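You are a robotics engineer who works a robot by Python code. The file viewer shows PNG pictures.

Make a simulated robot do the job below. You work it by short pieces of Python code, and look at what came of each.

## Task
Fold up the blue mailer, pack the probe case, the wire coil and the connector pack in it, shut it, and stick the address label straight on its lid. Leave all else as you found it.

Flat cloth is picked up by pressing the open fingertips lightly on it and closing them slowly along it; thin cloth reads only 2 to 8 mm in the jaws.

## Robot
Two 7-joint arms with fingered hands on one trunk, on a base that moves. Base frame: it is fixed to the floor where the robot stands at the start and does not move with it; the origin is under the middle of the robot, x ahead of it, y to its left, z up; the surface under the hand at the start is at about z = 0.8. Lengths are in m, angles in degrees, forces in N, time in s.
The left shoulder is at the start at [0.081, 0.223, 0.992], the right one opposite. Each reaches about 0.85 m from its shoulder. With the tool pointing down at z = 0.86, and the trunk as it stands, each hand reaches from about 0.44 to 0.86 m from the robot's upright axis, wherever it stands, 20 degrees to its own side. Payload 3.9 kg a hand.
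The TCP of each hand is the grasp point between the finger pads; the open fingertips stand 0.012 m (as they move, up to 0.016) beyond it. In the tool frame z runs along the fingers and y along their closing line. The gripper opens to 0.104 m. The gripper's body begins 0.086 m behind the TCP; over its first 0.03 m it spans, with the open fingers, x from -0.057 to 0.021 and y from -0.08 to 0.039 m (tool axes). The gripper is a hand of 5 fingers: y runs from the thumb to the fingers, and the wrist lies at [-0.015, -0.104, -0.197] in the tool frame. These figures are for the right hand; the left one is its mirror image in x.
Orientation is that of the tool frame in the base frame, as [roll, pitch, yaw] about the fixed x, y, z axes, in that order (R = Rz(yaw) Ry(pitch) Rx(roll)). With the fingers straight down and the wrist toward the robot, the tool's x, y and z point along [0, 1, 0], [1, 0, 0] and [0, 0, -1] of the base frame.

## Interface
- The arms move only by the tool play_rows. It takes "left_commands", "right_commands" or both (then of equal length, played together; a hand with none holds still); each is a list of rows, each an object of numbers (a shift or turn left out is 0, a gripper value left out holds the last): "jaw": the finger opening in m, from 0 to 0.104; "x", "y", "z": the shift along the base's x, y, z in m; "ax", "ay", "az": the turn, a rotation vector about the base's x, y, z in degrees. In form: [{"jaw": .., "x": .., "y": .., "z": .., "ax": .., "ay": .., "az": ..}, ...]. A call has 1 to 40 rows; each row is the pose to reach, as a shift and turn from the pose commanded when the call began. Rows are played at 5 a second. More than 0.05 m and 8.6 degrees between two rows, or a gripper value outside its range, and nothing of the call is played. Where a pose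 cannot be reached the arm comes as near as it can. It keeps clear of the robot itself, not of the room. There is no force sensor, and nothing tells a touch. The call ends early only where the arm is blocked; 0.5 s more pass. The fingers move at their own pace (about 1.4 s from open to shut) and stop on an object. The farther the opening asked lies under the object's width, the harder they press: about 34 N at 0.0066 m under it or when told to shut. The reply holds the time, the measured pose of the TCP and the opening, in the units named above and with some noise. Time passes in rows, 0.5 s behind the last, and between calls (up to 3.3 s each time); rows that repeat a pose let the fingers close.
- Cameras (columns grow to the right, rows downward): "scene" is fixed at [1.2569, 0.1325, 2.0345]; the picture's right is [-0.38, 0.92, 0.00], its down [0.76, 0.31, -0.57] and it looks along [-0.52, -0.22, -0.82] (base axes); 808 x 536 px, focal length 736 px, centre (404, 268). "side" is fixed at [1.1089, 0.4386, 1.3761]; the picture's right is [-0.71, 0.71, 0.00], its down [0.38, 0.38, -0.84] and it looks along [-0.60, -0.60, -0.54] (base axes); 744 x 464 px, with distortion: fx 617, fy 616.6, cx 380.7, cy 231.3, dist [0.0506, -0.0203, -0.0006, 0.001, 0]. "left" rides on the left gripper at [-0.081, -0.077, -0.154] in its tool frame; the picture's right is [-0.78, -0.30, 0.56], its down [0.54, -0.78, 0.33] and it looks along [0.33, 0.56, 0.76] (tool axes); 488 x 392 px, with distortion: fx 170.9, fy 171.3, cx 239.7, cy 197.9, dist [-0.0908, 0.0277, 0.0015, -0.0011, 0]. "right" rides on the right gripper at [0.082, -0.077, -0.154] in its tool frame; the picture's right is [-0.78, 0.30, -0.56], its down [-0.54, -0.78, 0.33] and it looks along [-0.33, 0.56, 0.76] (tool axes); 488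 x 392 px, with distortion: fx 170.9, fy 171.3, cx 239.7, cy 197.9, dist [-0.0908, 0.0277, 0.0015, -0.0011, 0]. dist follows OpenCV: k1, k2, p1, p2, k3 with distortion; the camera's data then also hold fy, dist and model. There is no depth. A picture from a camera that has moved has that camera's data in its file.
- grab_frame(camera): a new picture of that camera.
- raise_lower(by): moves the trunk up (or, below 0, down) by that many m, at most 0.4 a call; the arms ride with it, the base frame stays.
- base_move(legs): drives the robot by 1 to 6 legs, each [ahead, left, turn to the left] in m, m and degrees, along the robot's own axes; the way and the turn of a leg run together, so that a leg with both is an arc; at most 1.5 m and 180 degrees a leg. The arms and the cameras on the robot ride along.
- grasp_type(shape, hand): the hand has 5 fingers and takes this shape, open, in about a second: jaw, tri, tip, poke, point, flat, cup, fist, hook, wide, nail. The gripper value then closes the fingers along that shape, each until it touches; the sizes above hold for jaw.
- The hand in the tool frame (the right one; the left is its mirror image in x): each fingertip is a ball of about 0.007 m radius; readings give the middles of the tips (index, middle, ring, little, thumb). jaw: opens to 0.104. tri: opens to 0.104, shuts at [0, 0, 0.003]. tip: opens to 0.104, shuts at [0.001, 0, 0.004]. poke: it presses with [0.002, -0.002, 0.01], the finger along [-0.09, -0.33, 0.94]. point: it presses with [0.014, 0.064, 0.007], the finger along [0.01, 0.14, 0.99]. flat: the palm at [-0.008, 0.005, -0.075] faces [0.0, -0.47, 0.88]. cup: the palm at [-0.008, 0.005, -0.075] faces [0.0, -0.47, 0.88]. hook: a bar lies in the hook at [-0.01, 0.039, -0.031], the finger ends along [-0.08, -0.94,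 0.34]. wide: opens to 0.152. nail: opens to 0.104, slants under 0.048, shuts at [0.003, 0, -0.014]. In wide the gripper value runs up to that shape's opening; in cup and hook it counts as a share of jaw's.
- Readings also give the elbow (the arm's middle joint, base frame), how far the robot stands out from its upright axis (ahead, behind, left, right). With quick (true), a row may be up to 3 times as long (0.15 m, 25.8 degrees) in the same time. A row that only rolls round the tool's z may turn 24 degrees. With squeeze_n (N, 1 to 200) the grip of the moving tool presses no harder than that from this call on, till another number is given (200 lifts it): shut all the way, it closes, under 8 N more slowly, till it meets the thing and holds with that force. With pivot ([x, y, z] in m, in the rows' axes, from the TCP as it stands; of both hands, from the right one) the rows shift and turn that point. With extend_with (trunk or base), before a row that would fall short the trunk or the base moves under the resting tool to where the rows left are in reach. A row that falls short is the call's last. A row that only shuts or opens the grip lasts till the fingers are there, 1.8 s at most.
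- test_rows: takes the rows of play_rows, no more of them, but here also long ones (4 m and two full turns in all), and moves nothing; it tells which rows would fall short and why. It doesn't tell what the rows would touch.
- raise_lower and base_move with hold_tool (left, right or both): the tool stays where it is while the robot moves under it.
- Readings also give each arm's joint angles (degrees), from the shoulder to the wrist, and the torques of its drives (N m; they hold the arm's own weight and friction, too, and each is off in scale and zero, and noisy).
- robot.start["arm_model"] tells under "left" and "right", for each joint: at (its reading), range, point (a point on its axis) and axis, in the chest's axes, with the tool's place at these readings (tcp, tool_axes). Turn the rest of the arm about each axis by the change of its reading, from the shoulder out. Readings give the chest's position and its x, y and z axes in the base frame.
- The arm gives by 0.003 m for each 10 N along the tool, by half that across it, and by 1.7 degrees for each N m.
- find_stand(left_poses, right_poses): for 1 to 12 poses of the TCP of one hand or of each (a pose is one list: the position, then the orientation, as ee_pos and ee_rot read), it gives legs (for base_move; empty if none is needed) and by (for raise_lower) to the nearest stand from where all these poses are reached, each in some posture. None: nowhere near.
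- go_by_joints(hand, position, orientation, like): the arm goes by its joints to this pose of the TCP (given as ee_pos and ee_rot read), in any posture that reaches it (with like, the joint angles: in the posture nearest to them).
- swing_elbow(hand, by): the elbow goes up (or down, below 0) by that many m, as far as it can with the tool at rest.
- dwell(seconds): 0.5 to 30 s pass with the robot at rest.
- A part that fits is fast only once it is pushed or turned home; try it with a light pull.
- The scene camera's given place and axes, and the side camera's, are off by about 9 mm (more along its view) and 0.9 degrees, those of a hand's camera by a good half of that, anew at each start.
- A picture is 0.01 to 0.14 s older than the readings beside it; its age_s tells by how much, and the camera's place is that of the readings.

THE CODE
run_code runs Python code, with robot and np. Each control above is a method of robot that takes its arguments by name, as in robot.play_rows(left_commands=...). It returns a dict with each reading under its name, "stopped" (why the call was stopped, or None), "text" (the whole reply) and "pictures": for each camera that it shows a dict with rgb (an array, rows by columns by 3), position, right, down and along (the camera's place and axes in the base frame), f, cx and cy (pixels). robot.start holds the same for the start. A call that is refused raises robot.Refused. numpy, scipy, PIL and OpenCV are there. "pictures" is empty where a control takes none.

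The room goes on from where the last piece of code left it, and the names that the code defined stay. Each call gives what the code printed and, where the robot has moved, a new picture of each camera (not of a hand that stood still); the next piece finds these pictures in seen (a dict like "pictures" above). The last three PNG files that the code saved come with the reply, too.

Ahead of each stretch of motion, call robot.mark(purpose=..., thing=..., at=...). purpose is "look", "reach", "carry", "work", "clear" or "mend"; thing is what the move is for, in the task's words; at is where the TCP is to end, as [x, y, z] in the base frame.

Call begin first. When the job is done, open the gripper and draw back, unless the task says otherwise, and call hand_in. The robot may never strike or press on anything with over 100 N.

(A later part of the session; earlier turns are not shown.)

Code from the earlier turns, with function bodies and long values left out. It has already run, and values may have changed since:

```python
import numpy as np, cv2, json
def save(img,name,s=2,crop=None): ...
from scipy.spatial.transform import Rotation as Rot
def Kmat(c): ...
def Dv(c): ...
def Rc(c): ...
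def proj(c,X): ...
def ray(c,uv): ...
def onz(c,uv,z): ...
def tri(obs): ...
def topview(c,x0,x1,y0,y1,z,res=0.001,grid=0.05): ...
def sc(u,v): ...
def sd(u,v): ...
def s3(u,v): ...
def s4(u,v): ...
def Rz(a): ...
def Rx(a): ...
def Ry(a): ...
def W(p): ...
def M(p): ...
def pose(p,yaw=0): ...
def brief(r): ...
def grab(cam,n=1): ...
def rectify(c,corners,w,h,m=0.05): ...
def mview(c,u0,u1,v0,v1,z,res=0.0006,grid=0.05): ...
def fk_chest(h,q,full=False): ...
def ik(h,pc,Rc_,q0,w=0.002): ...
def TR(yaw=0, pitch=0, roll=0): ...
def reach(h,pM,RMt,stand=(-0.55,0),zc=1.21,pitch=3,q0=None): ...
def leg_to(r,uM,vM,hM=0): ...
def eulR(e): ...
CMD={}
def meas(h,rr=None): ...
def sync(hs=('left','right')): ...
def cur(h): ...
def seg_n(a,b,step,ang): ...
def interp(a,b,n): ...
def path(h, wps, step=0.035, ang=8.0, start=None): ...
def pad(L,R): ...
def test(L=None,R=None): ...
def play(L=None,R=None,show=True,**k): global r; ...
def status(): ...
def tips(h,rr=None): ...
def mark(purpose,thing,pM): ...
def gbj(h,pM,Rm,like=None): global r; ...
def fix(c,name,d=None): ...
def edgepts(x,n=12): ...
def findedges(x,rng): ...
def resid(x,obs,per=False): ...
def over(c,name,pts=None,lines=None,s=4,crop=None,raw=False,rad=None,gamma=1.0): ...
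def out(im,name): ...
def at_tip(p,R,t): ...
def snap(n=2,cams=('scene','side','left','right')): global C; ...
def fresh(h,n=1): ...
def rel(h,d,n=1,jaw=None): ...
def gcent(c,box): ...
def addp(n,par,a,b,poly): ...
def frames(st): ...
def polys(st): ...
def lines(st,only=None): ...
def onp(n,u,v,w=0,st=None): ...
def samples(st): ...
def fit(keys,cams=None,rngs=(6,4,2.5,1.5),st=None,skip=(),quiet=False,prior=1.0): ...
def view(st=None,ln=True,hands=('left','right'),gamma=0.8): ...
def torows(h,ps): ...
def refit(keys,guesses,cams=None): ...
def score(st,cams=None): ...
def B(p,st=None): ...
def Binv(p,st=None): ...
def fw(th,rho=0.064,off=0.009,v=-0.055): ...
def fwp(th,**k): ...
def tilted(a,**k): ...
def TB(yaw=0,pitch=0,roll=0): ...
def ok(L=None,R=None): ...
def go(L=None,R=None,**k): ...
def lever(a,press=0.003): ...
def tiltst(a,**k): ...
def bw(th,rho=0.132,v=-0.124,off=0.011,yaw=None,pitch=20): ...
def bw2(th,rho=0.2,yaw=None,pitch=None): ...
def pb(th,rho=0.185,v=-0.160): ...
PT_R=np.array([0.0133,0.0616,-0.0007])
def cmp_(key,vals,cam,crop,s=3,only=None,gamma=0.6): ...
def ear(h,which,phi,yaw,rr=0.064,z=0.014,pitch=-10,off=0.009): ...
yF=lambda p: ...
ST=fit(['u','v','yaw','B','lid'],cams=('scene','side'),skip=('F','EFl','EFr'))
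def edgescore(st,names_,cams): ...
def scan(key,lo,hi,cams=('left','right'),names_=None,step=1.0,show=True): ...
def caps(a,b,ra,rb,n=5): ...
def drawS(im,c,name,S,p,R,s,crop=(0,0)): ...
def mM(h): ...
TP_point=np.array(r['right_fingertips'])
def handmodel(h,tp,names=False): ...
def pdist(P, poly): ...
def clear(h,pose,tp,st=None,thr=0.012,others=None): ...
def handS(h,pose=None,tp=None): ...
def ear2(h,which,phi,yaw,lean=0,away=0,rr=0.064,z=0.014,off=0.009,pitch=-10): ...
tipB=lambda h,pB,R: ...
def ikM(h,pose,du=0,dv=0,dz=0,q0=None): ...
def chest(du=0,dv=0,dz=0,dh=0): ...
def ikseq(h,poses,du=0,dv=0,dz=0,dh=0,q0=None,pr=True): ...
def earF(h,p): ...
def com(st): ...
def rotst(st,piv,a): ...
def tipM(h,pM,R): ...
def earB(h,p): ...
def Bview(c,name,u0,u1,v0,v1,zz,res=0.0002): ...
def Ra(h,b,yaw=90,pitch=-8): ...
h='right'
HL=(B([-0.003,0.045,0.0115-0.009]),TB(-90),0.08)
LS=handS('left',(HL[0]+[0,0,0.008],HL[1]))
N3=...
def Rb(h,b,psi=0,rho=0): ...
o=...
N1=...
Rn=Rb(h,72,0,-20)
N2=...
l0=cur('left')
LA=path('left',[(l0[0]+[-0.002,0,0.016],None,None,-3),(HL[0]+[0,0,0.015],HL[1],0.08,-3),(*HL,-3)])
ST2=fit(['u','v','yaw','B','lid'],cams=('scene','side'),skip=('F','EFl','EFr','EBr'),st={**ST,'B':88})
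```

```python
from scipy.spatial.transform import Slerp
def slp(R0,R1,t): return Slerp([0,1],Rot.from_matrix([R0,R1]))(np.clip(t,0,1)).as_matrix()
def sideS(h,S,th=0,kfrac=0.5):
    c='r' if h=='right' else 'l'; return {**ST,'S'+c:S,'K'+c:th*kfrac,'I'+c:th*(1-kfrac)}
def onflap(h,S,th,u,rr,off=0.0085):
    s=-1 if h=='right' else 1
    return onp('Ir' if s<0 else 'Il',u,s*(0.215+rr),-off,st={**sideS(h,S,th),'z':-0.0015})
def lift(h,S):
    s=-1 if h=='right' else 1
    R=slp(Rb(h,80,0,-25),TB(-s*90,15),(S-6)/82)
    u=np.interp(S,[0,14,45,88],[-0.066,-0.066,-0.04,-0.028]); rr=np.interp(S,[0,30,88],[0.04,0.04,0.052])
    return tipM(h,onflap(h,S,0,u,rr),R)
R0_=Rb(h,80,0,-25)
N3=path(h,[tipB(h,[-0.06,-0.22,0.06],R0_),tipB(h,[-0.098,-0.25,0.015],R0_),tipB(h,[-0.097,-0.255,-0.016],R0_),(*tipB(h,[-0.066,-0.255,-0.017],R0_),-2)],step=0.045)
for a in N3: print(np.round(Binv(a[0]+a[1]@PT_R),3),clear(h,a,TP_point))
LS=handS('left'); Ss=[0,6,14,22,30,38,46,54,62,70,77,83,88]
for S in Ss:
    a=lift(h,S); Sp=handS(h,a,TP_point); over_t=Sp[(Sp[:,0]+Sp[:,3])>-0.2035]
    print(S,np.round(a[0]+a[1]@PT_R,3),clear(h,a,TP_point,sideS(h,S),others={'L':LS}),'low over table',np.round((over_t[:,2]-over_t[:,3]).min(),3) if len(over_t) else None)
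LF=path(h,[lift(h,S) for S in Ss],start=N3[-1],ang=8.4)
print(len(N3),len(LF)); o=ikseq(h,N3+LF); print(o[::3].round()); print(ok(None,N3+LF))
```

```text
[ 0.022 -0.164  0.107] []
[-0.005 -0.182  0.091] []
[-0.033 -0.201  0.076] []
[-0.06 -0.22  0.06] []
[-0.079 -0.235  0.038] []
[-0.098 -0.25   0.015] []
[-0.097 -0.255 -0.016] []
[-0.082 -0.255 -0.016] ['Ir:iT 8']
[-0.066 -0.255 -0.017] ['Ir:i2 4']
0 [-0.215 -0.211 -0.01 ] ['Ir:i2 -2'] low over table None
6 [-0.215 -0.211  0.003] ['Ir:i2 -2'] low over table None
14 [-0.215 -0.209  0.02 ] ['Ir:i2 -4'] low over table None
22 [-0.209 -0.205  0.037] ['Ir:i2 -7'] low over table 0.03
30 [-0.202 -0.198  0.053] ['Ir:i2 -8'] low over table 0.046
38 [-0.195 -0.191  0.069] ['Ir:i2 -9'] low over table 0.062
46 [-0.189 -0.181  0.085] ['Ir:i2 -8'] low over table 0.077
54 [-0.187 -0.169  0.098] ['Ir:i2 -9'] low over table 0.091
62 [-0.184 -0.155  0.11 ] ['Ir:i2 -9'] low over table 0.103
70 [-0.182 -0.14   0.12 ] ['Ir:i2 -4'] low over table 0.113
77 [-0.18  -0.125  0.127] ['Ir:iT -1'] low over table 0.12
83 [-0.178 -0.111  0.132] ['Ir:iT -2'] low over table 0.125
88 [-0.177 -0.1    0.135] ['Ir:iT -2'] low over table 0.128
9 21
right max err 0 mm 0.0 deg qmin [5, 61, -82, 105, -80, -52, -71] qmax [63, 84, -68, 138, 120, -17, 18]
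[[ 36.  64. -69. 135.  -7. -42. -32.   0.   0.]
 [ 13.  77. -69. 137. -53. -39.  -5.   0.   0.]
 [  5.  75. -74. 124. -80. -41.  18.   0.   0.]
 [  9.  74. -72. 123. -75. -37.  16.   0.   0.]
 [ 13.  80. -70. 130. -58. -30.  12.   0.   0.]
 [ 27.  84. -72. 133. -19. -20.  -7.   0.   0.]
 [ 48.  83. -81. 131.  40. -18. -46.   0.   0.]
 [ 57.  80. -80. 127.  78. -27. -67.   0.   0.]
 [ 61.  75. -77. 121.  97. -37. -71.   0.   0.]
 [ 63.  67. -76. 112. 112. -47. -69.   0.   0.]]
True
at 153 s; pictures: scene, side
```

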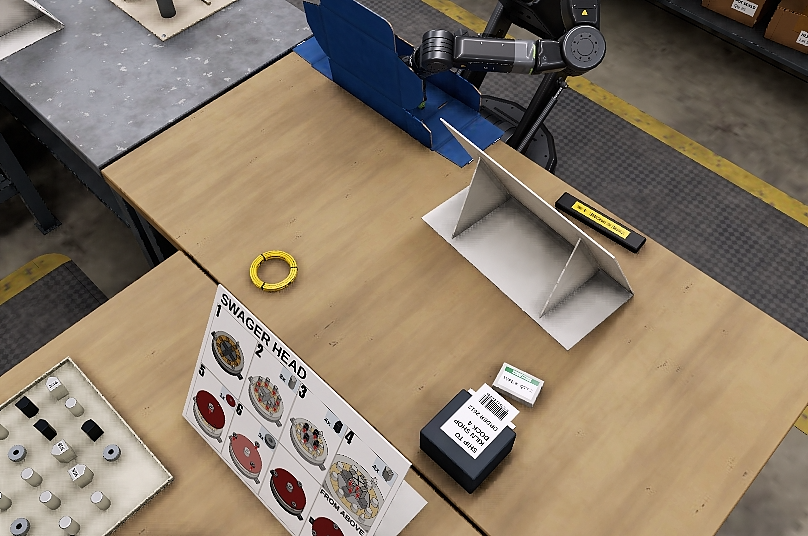

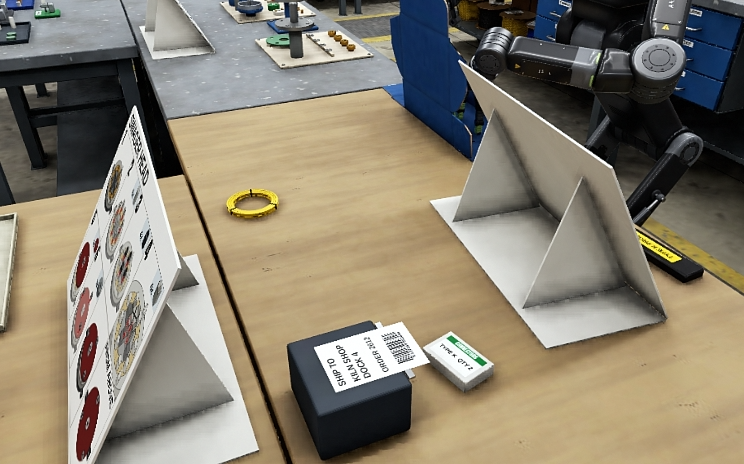

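```python
def lift(h,S,t=None):
    s=-1 if h=='right' else 1
    R=slp(Rb(h,80,0,-25),TB(-s*90,15),np.interp(S,[0,20,40,55,66,75,82,88],[0,0.0,0.14,0.3,0.48,0.68,0.86,1]))
    u=np.interp(S,[0,14,45,88],[-0.066,-0.066,-0.05,-0.028]); rr=np.interp(S,[0,30,88],[0.04,0.04,0.052])
    return tipM(h,onflap(h,S,0,u,rr),R)
print(np.degrees(Rot.from_matrix(Rb(h,80,0,-25)@TB(90,15).T).magnitude()))
Ss=[0,6,14,22,31,40,47,54,60,65,69,73,77,80,83,86,88]
for S in Ss:
    a=lift(h,S); print(S,np.round(a[0]+a[1]@PT_R,3),clear(h,a,TP_point,sideS(h,S),others={'L':LS}))
LF=path(h,[lift(h,S) for S in Ss],start=N3[-1],ang=8.4)
print(len(N3),len(LF)); o=ikseq(h,N3+LF); print(o[::2].round()); print(ok(None,N3+LF))
```

```text
90.31908213937727
0 [-0.215 -0.211 -0.01 ] ['Ir:i2 -2']
6 [-0.215 -0.211  0.003] ['Ir:i2 -2']
14 [-0.215 -0.209  0.02 ] ['Ir:i2 -2']
22 [-0.211 -0.205  0.037] ['Ir:i2 -4']
31 [-0.206 -0.197  0.055] ['Ir:i2 -6']
40 [-0.202 -0.189  0.073] ['Ir:i2 -9']
47 [-0.198 -0.18   0.086] ['Ir:i2 -9']
54 [-0.195 -0.169  0.098] ['Ir:i2 -9']
60 [-0.191 -0.159  0.107] ['Ir:i2 -9']
65 [-0.189 -0.15   0.114] ['Ir:i1 -9']
69 [-0.187 -0.142  0.119] ['Ir:i2 -7']
73 [-0.185 -0.133  0.124] ['Ir:i2 -5']
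77 [-0.183 -0.125  0.127] ['Ir:i2 -1']
80 [-0.181 -0.118  0.13 ] ['Ir:iT -2']
83 [-0.179 -0.111  0.132] ['Ir:iT -2']
86 [-0.178 -0.104  0.134] ['Ir:iT -2']
88 [-0.177 -0.1    0.135] ['Ir:iT -2']
9 18
right max err 0 mm 0.0 deg qmin [5, 60, -74, 105, -80, -55, -65] qmax [57, 83, -67, 139, 117, -26, 18]
[[ 36.  64. -69. 135.  -7. -42. -32.   0.   0.]
 [ 20.  73. -68. 138. -36. -38. -16.   0.   0.]
 [  8.  78. -71. 134. -65. -39.   5.   0.   0.]
 [  5.  75. -74. 124. -80. -41.  18.   0.   0.]
 [  8.  73. -72. 121. -76. -37.  17.   0.   0.]
 [  9.  76. -71. 125. -73. -37.  15.   0.   0.]
 [ 12.  80. -70. 132. -64. -36.   9.   0.   0.]
 [ 23.  83. -69. 138. -29. -28.  -7.   0.   0.]
 [ 39.  82. -71. 139.  17. -27. -31.   0.   0.]
 [ 51.  78. -71. 134.  58. -32. -50.   0.   0.]
 [ 56.  73. -70. 126.  85. -39. -60.   0.   0.]
 [ 57.  70. -69. 121.  95. -43. -63.   0.   0.]
 [ 57.  64. -68. 112. 109. -50. -65.   0.   0.]
 [ 57.  60. -67. 105. 117. -55. -65.   0.   0.]]
True
at 153 s; pictures: scene, side
```

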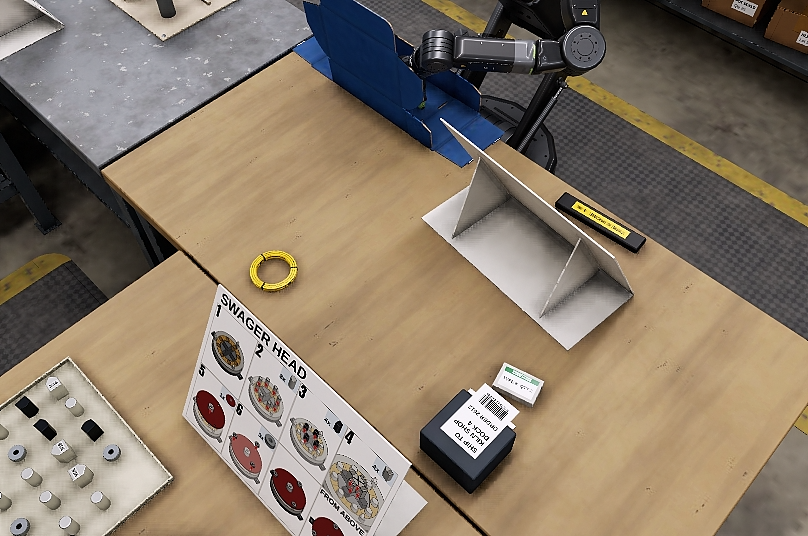

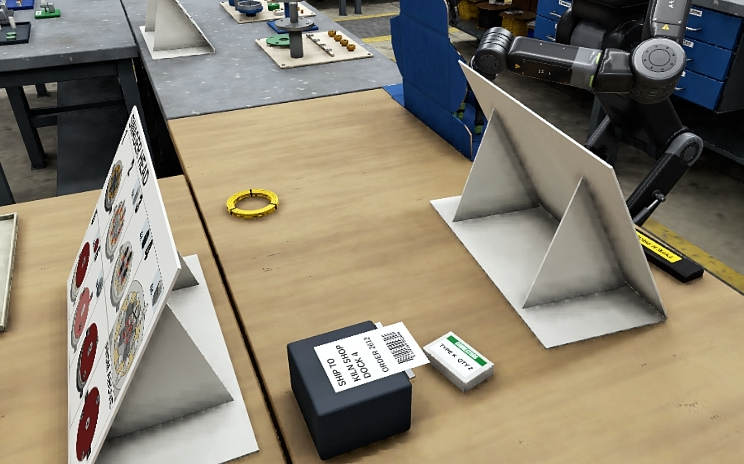

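```python
def lift(h,S,t=None):
    s=-1 if h=='right' else 1
    R=Rz(-s*np.interp(S,[0,22,47,65,80,88],[0,7,20,17,4,0]))@slp(Rb(h,80,0,-25),TB(-s*90,15),np.interp(S,[0,20,40,55,66,75,82,88],[0,0.0,0.14,0.32,0.52,0.70,0.86,1]))
    u=np.interp(S,[0,14,45,88],[-0.066,-0.066,-0.05,-0.028]); rr=np.interp(S,[0,30,88],[0.04,0.04,0.052])
    return tipM(h,onflap(h,S,0,u,rr),R)
Ss=[0,6,14,22,29,36,43,49,55,60,65,69,73,77,80,83,86,88]
for S in Ss:
    a=lift(h,S); print(S,np.round(a[0]+a[1]@PT_R,3),clear(h,a,TP_point,sideS(h,S),others={'L':LS}))
LF=path(h,[lift(h,S) for S in Ss],start=N3[-1],ang=8.4)
print(len(N3),len(LF)); o=ikseq(h,N3+LF); print(o[::2].round()); print(ok(None,N3+LF))
```

```text
0 [-0.215 -0.211 -0.01 ] ['Ir:i2 -2']
6 [-0.215 -0.211  0.003] ['Ir:i2 -2']
14 [-0.215 -0.209  0.02 ] ['Ir:i2 -2']
22 [-0.211 -0.205  0.037] ['Ir:i2 -3']
29 [-0.207 -0.199  0.051] ['Ir:i2 -4']
36 [-0.204 -0.193  0.066] ['Ir:i2 -5']
43 [-0.2   -0.185  0.079] ['Ir:i2 -6']
49 [-0.197 -0.177  0.09 ] ['Ir:i1 -7']
55 [-0.194 -0.168  0.1  ] ['Ir:i1 -7']
60 [-0.191 -0.159  0.107] ['Ir:i1 -7']
65 [-0.189 -0.15   0.114] ['Ir:i1 -5']
69 [-0.187 -0.142  0.119] ['Ir:i2 -4']
73 [-0.185 -0.133  0.124] ['Ir:i2 -2']
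77 [-0.183 -0.125  0.127] ['Ir:iT -1']
80 [-0.181 -0.118  0.13 ] ['Ir:iT -2']
83 [-0.179 -0.111  0.132] ['Ir:iT -2']
86 [-0.178 -0.104  0.134] ['Ir:iT -2']
88 [-0.177 -0.1    0.135] ['Ir:iT -2']
9 19
right max err 0 mm 0.0 deg qmin [5, 57, -74, 105, -98, -42, -32] qmax [47, 86, -51, 138, -7, 61, 118]
[[ 36.  64. -69. 135.  -7. -42. -32.   0.   0.]
 [ 20.  73. -68. 138. -36. -38. -16.   0.   0.]
 [  8.  78. -71. 134. -65. -39.   5.   0.   0.]
 [  5.  75. -74. 124. -80. -41.  18.   0.   0.]
 [  8.  73. -72. 121. -76. -37.  17.   0.   0.]
 [  9.  77. -71. 124. -76. -34.  17.   0.   0.]
 [ 13.  82. -69. 128. -75. -27.  20.   0.   0.]
 [ 22.  86. -65. 130. -62.  -8.  21.   0.   0.]
 [ 25.  83. -53. 128. -87.  17.  61.   0.   0.]
 [ 35.  76. -51. 125. -88.  36.  80.   0.   0.]
 [ 42.  69. -52. 120. -84.  49.  94.   0.   0.]
 [ 45.  65. -52. 117. -82.  54. 105.   0.   0.]
 [ 46.  62. -53. 113. -78.  57. 112.   0.   0.]
 [ 47.  58. -53. 107. -72.  60. 117.   0.   0.]]
True
at 153 s; pictures: scene, side
```

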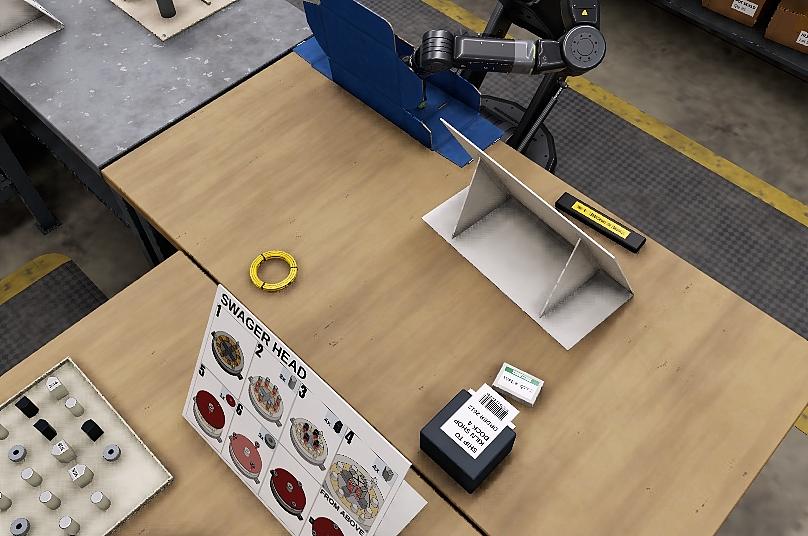

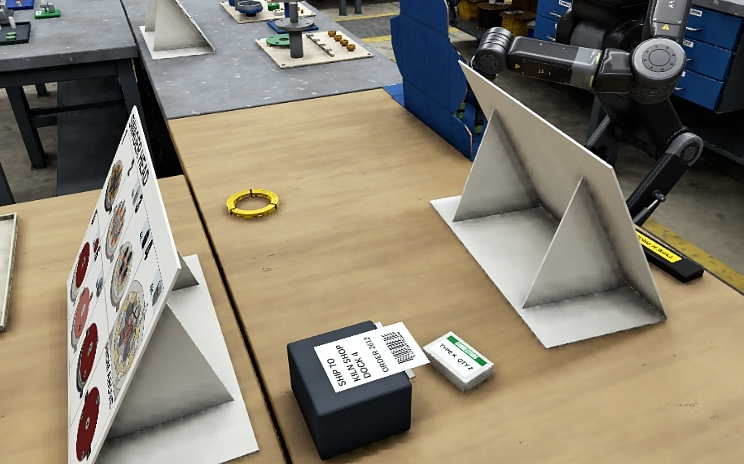

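```python
def lift(h,S):
    s=-1 if h=='right' else 1
    R=slp(Rb(h,80,0,-25),TB(-s*90,15),np.interp(S,[0,20,40,55,66,75,82,88],[0,0.0,0.14,0.3,0.48,0.68,0.86,1]))
    u=np.interp(S,[0,14,50,88],[-0.066,-0.066,-0.056,-0.028]); rr=np.interp(S,[0,30,88],[0.04,0.04,0.052])
    return tipM(h,onflap(h,S,0,u,rr),R)
Ss=[0,6,14,22,31,40,47,54,60,65,69,73,77,80,83,86,88]
LF=path(h,[lift(h,S) for S in Ss],start=N3[-1],ang=8.4)
assert ok(None,N3+LF)
mark('work','right side wall of the mailer',LF[-1][0])
play(None,N3+LF[:4])
C=snap(2); ST2=fit(['u','v','yaw','B','lid'],cams=('scene','side'),skip=('F','EFl','EFr','EBr','Sr','Kr','Ir'),st=sideS(h,20))
view(sideS(h,20))
```

```text
t 156.1 stopped: None
left M [-0.1495, 0.0902, 0.0108] err mm [1.7, 1.0, 7.8] deg [-0.2, -0.4, 0.6] w 0.0747 jaw q [39, 36, -52, 98, 76, -68, -48] tau [2.57, 3.72, -1.67, -1.04, -1.84, -0.63, -0.38] elb [-0.39, 0.4, 0.2]
right M [-0.2151, -0.2558, 0.0723] err mm [-1.4, -1.0, -3.2] deg [-0.3, -0.1, -0.2] w 0.0962 point q [2, 79, -62, 131, -64, -35, 8] tau [4.85, 7.41, 4.81, 5.57, -0.44, -0.46, -0.03] elb [-0.56, -0.54, 0.33]
{'u': -0.1481, 'v': 0.0443, 'yaw': 0.01, 'B': (86.0, 48), 'lid': (-1.6, 2)} [('scene', 88, 0.24), ('side', 109, 0.12)]
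at 156 s; pictures: scene, right, left, side, a.png, b.png, c.png
```

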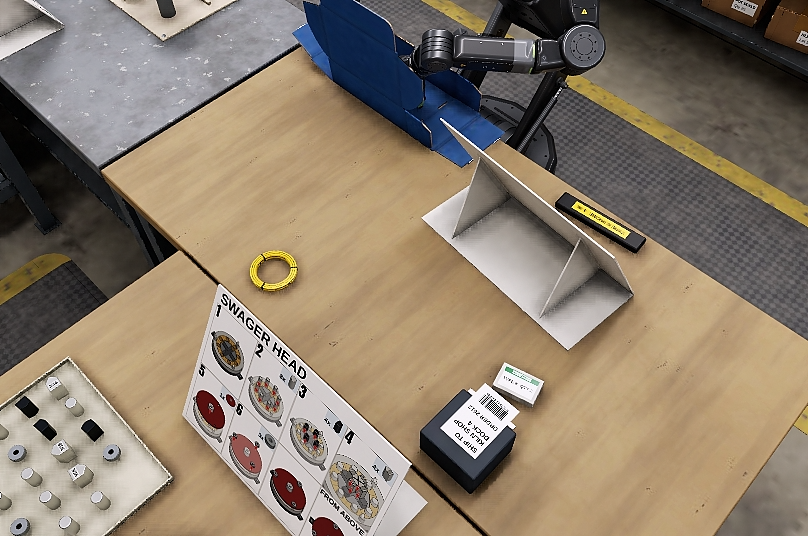

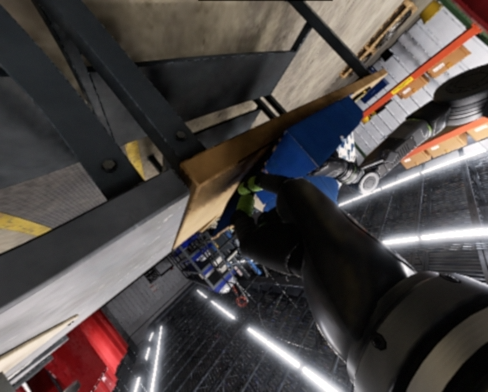

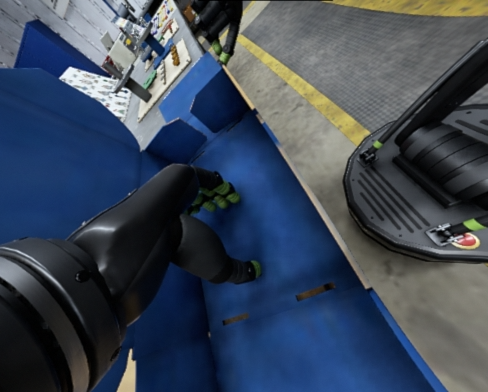

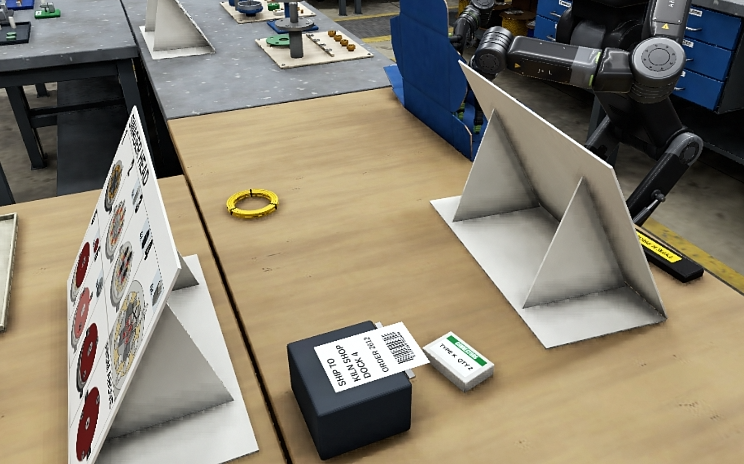

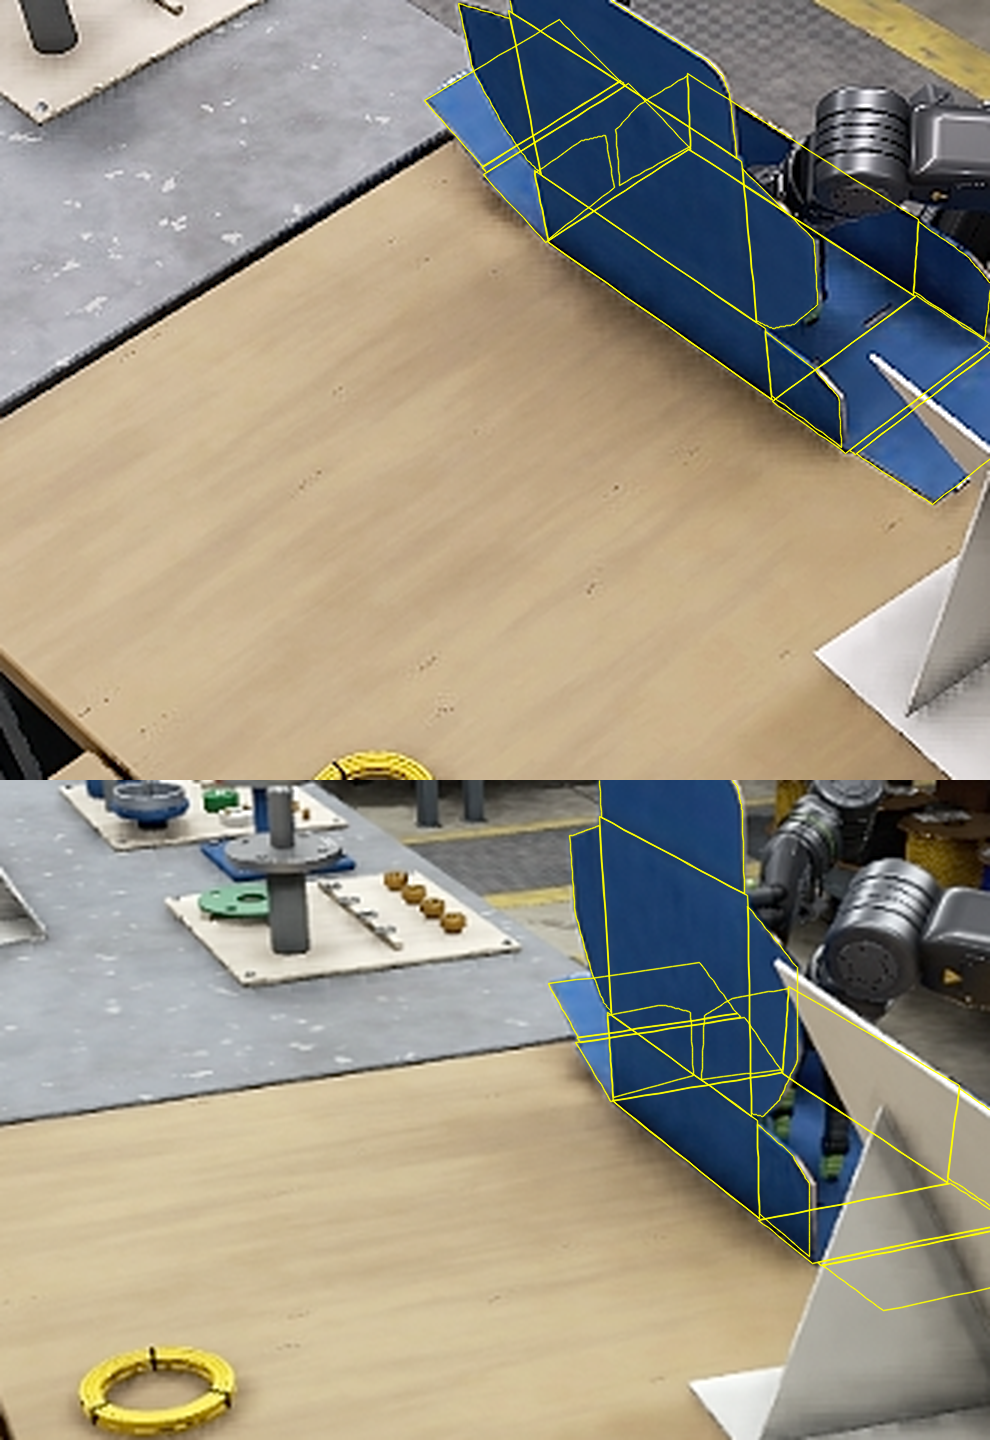

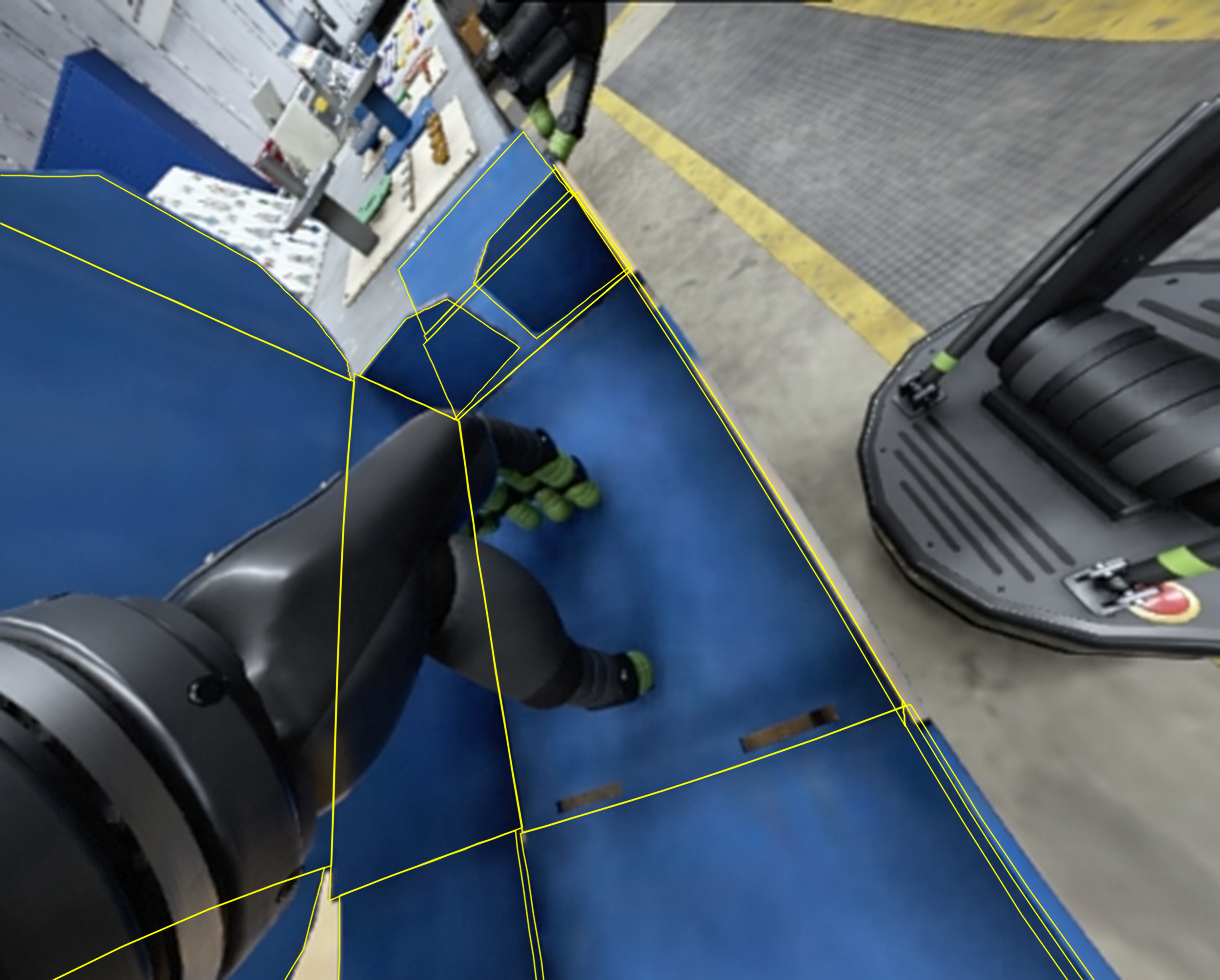

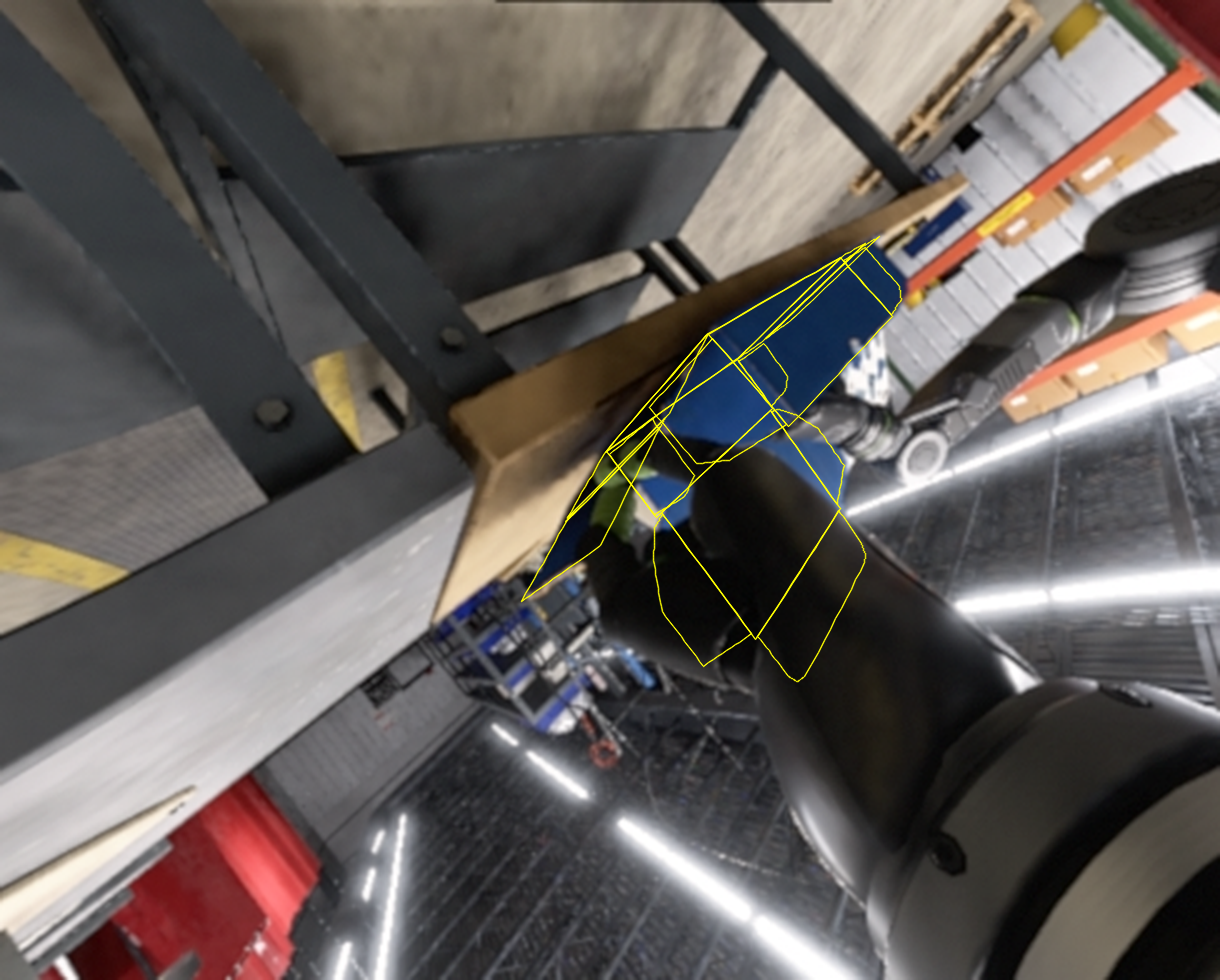

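```python
play(None,LF[4:])
C=snap(3); ST.update(sideS(h,86,6)); ST.update(EFr=90,EBr=90)
ST2=fit(['u','v','yaw','B','lid'],cams=('scene','side'),skip=('F','EFl','EFr','EBr','Sr','Kr','Ir')); ST.update({k:ST2[k] for k in('u','v','yaw','B','lid')})
ST2=fit(['Sr','Kr'],cams=('left','right'),skip=('F','EFl','EFr','EBr'))
view(ST2)
```

```text
t 159.4 stopped: None
left M [-0.1493, 0.0906, 0.0108] err mm [1.9, 1.4, 7.8] deg [-0.2, -0.2, 0.7] w 0.075 jaw q [39, 36, -52, 98, 76, -68, -48] tau [2.3, 4.81, -1.71, -1.52, -2.38, -0.72, -0.35] elb [-0.39, 0.4, 0.2]
right M [-0.1648, -0.1609, 0.1144] err mm [-1.0, -2.0, -3.6] deg [-0.0, -0.2, -0.0] w 0.0962 point q [58, 61, -70, 106, 118, -54, -66] tau [11.81, 2.91, 7.52, 2.95, 1.41, 0.37, -0.07] elb [-0.42, -0.5, 0.32]
{'u': -0.1481, 'v': 0.0445, 'yaw': -0.08, 'B': (84.8, 60), 'lid': (0.0, 4)} [('scene', 92, 0.27), ('side', 127, 0.16)]
{'Sr': (94.4, 15), 'Kr': (-9.4, 0)} [('left', 24, 1.65), ('right', 138, 1.03)]
at 159 s; pictures: scene, right, side, a.png, b.png, c.png
```

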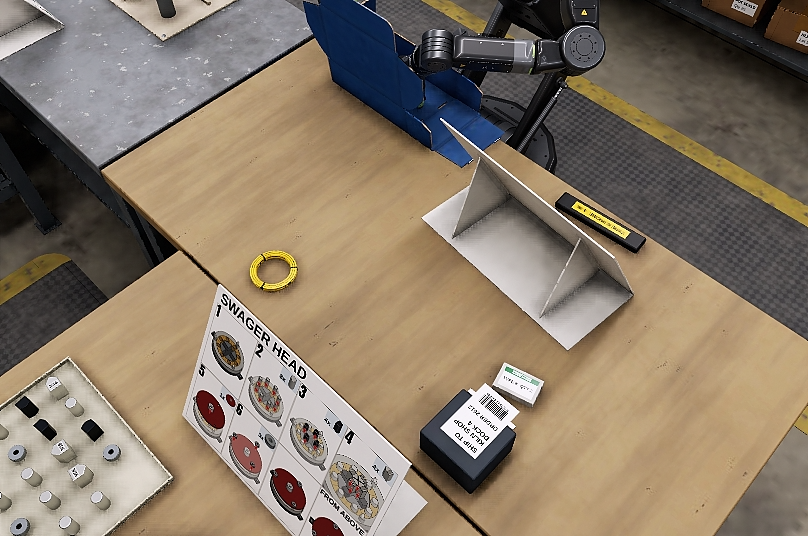

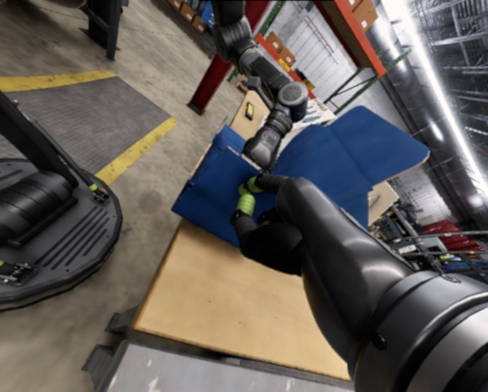

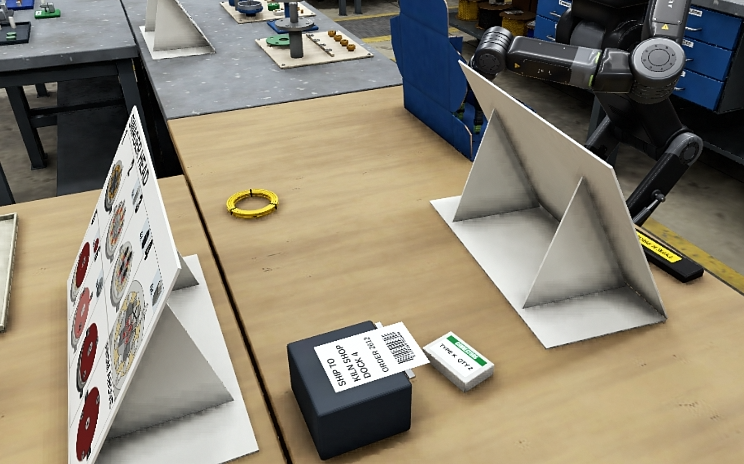

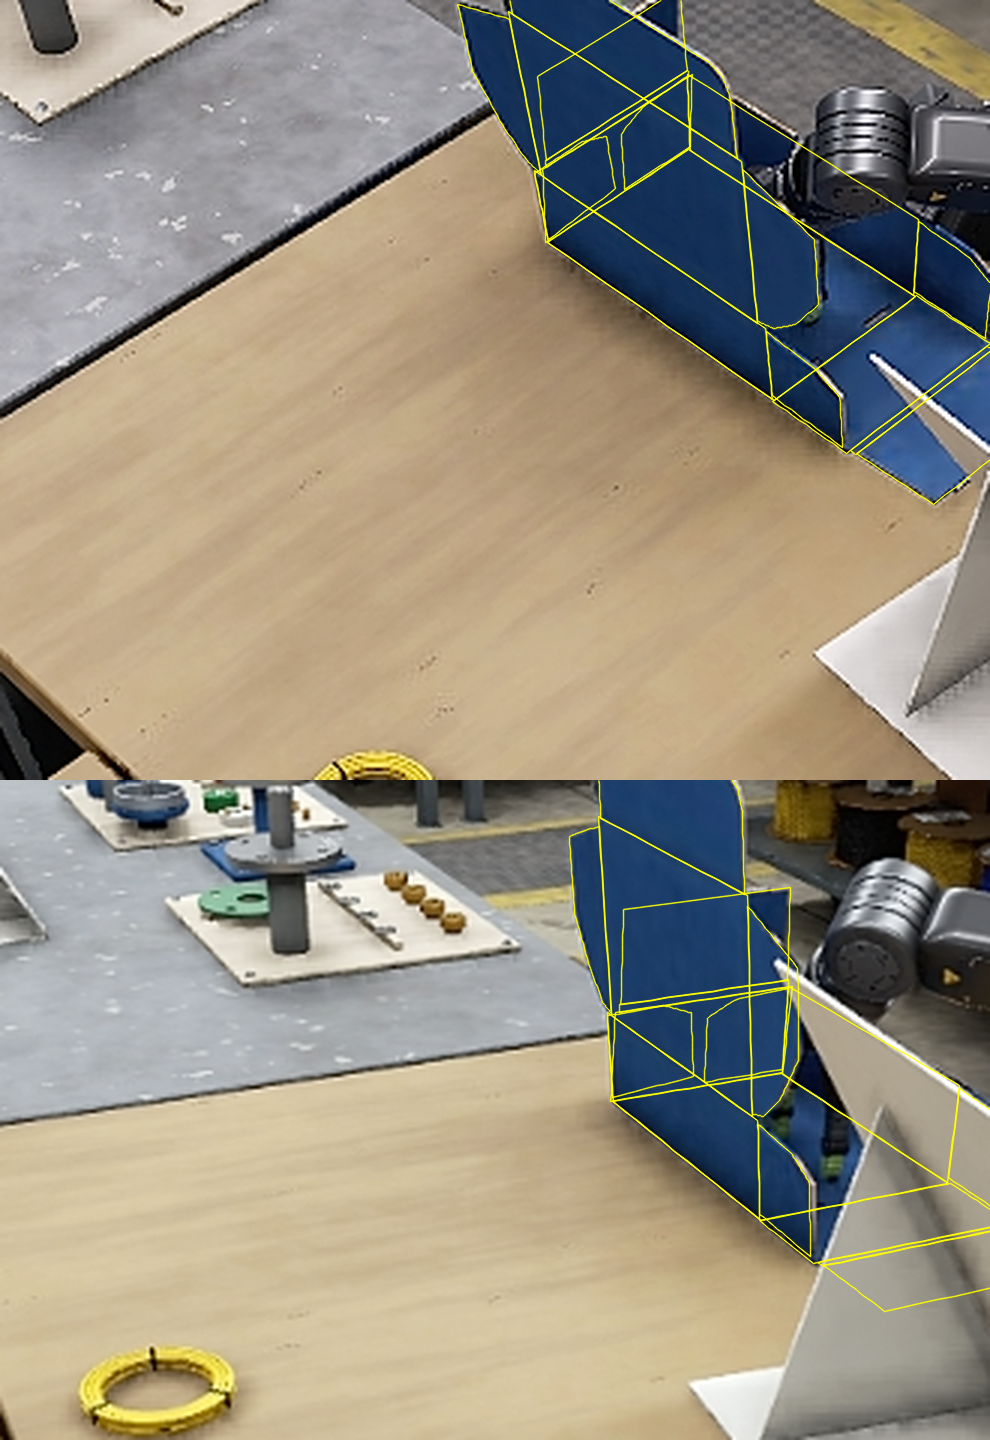

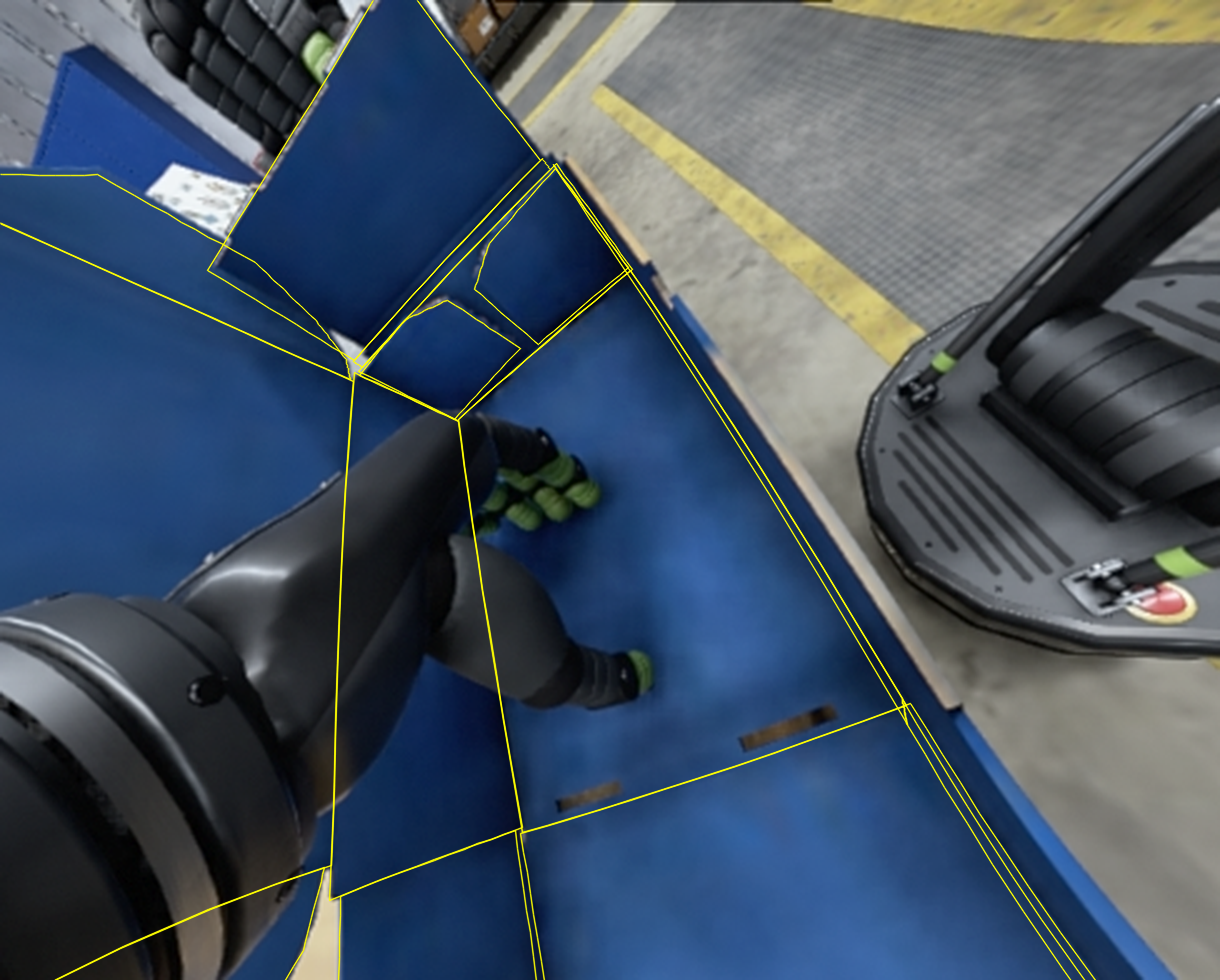

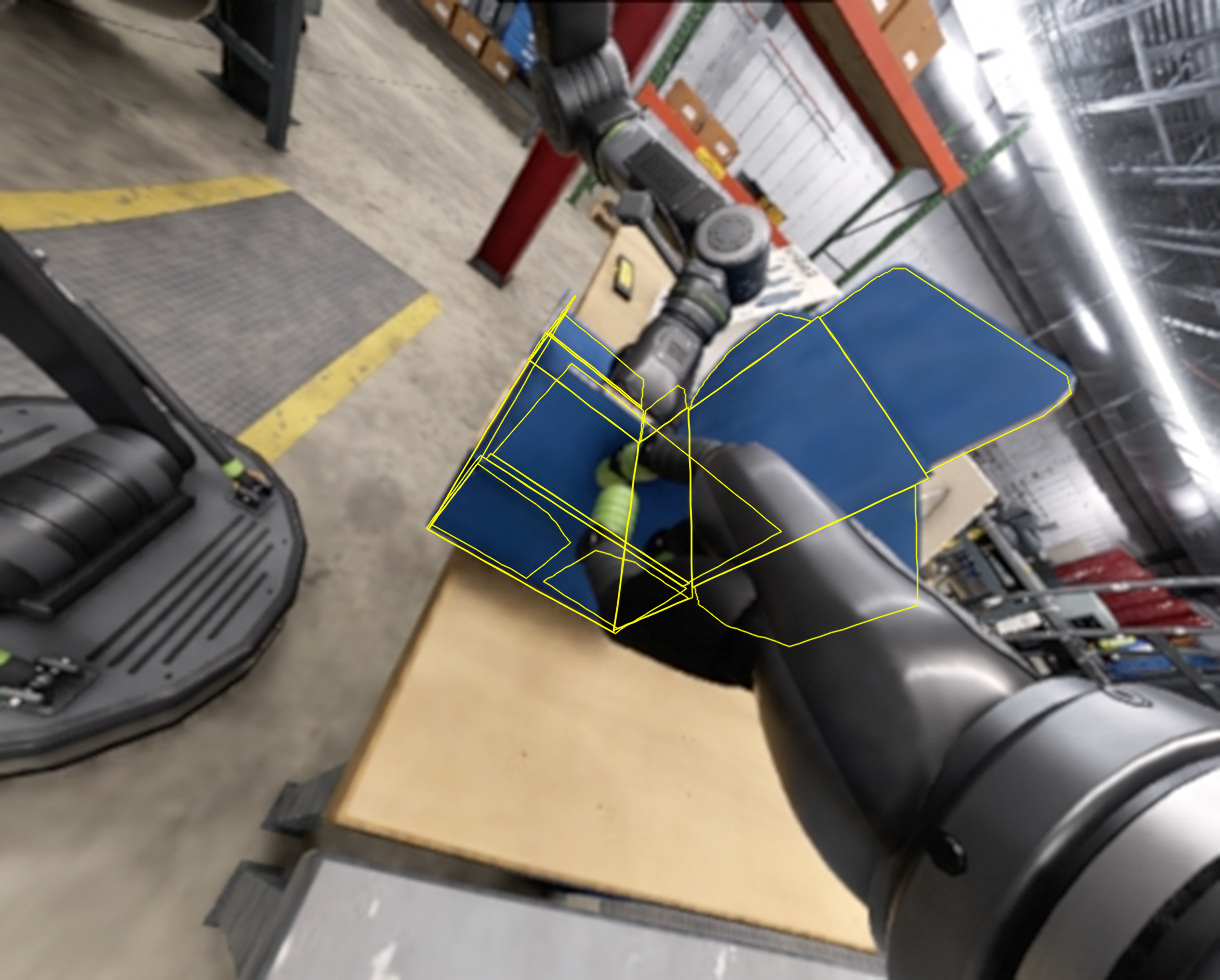

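```python
mark('work','right inner flap of the mailer',cur('right')[0])
r=robot.grasp_type(shape='jaw',hand='right'); CMD['right'][2]=0.104; status(); print(r['right_fingertips'])
C=snap(3); ST.update(sideS(h,86,6)); scan('F',78,95,cams=('left',)); scan('Sr',75,95,cams=('right','left'),names_=['Sr']); scan('Kr',-10,30,cams=('right','left'),names_=['Ir']); view()
```

```text
t 160.3 stopped: None
left M [-0.1495, 0.0905, 0.0108] err mm [1.7, 1.3, 7.8] deg [-0.2, -0.3, 0.7] w 0.075 jaw q [39, 36, -52, 98, 76, -68, -47] tau [2.23, 4.09, -1.9, -1.56, -2.0, -0.84, -0.36] elb [-0.39, 0.4, 0.2]
right M [-0.1649, -0.1611, 0.1141] err mm [-1.2, -2.2, -3.9] deg [-0.0, -0.2, 0.1] w 0.0928 jaw q [58, 61, -70, 106, 118, -54, -66] tau [12.68, 2.28, 7.3, 3.23, 1.26, 0.6, -0.09] elb [-0.42, -0.5, 0.32]
[[0.0067, 0.0583, 0.002], [-0.011, 0.0554, 0.0043], [-0.0264, 0.0485, 0.0019], [-0.0431, 0.0429, -0.013], [0.0009, -0.0554, 0.0023]]
F 86.0 score 44.6 median 24.5
Sr 86.0 score 74.7 median 70.5
Kr 0.0 score 51.9 median 43.6
at 161 s; pictures: scene, right, side, a.png, b.png, c.png
```

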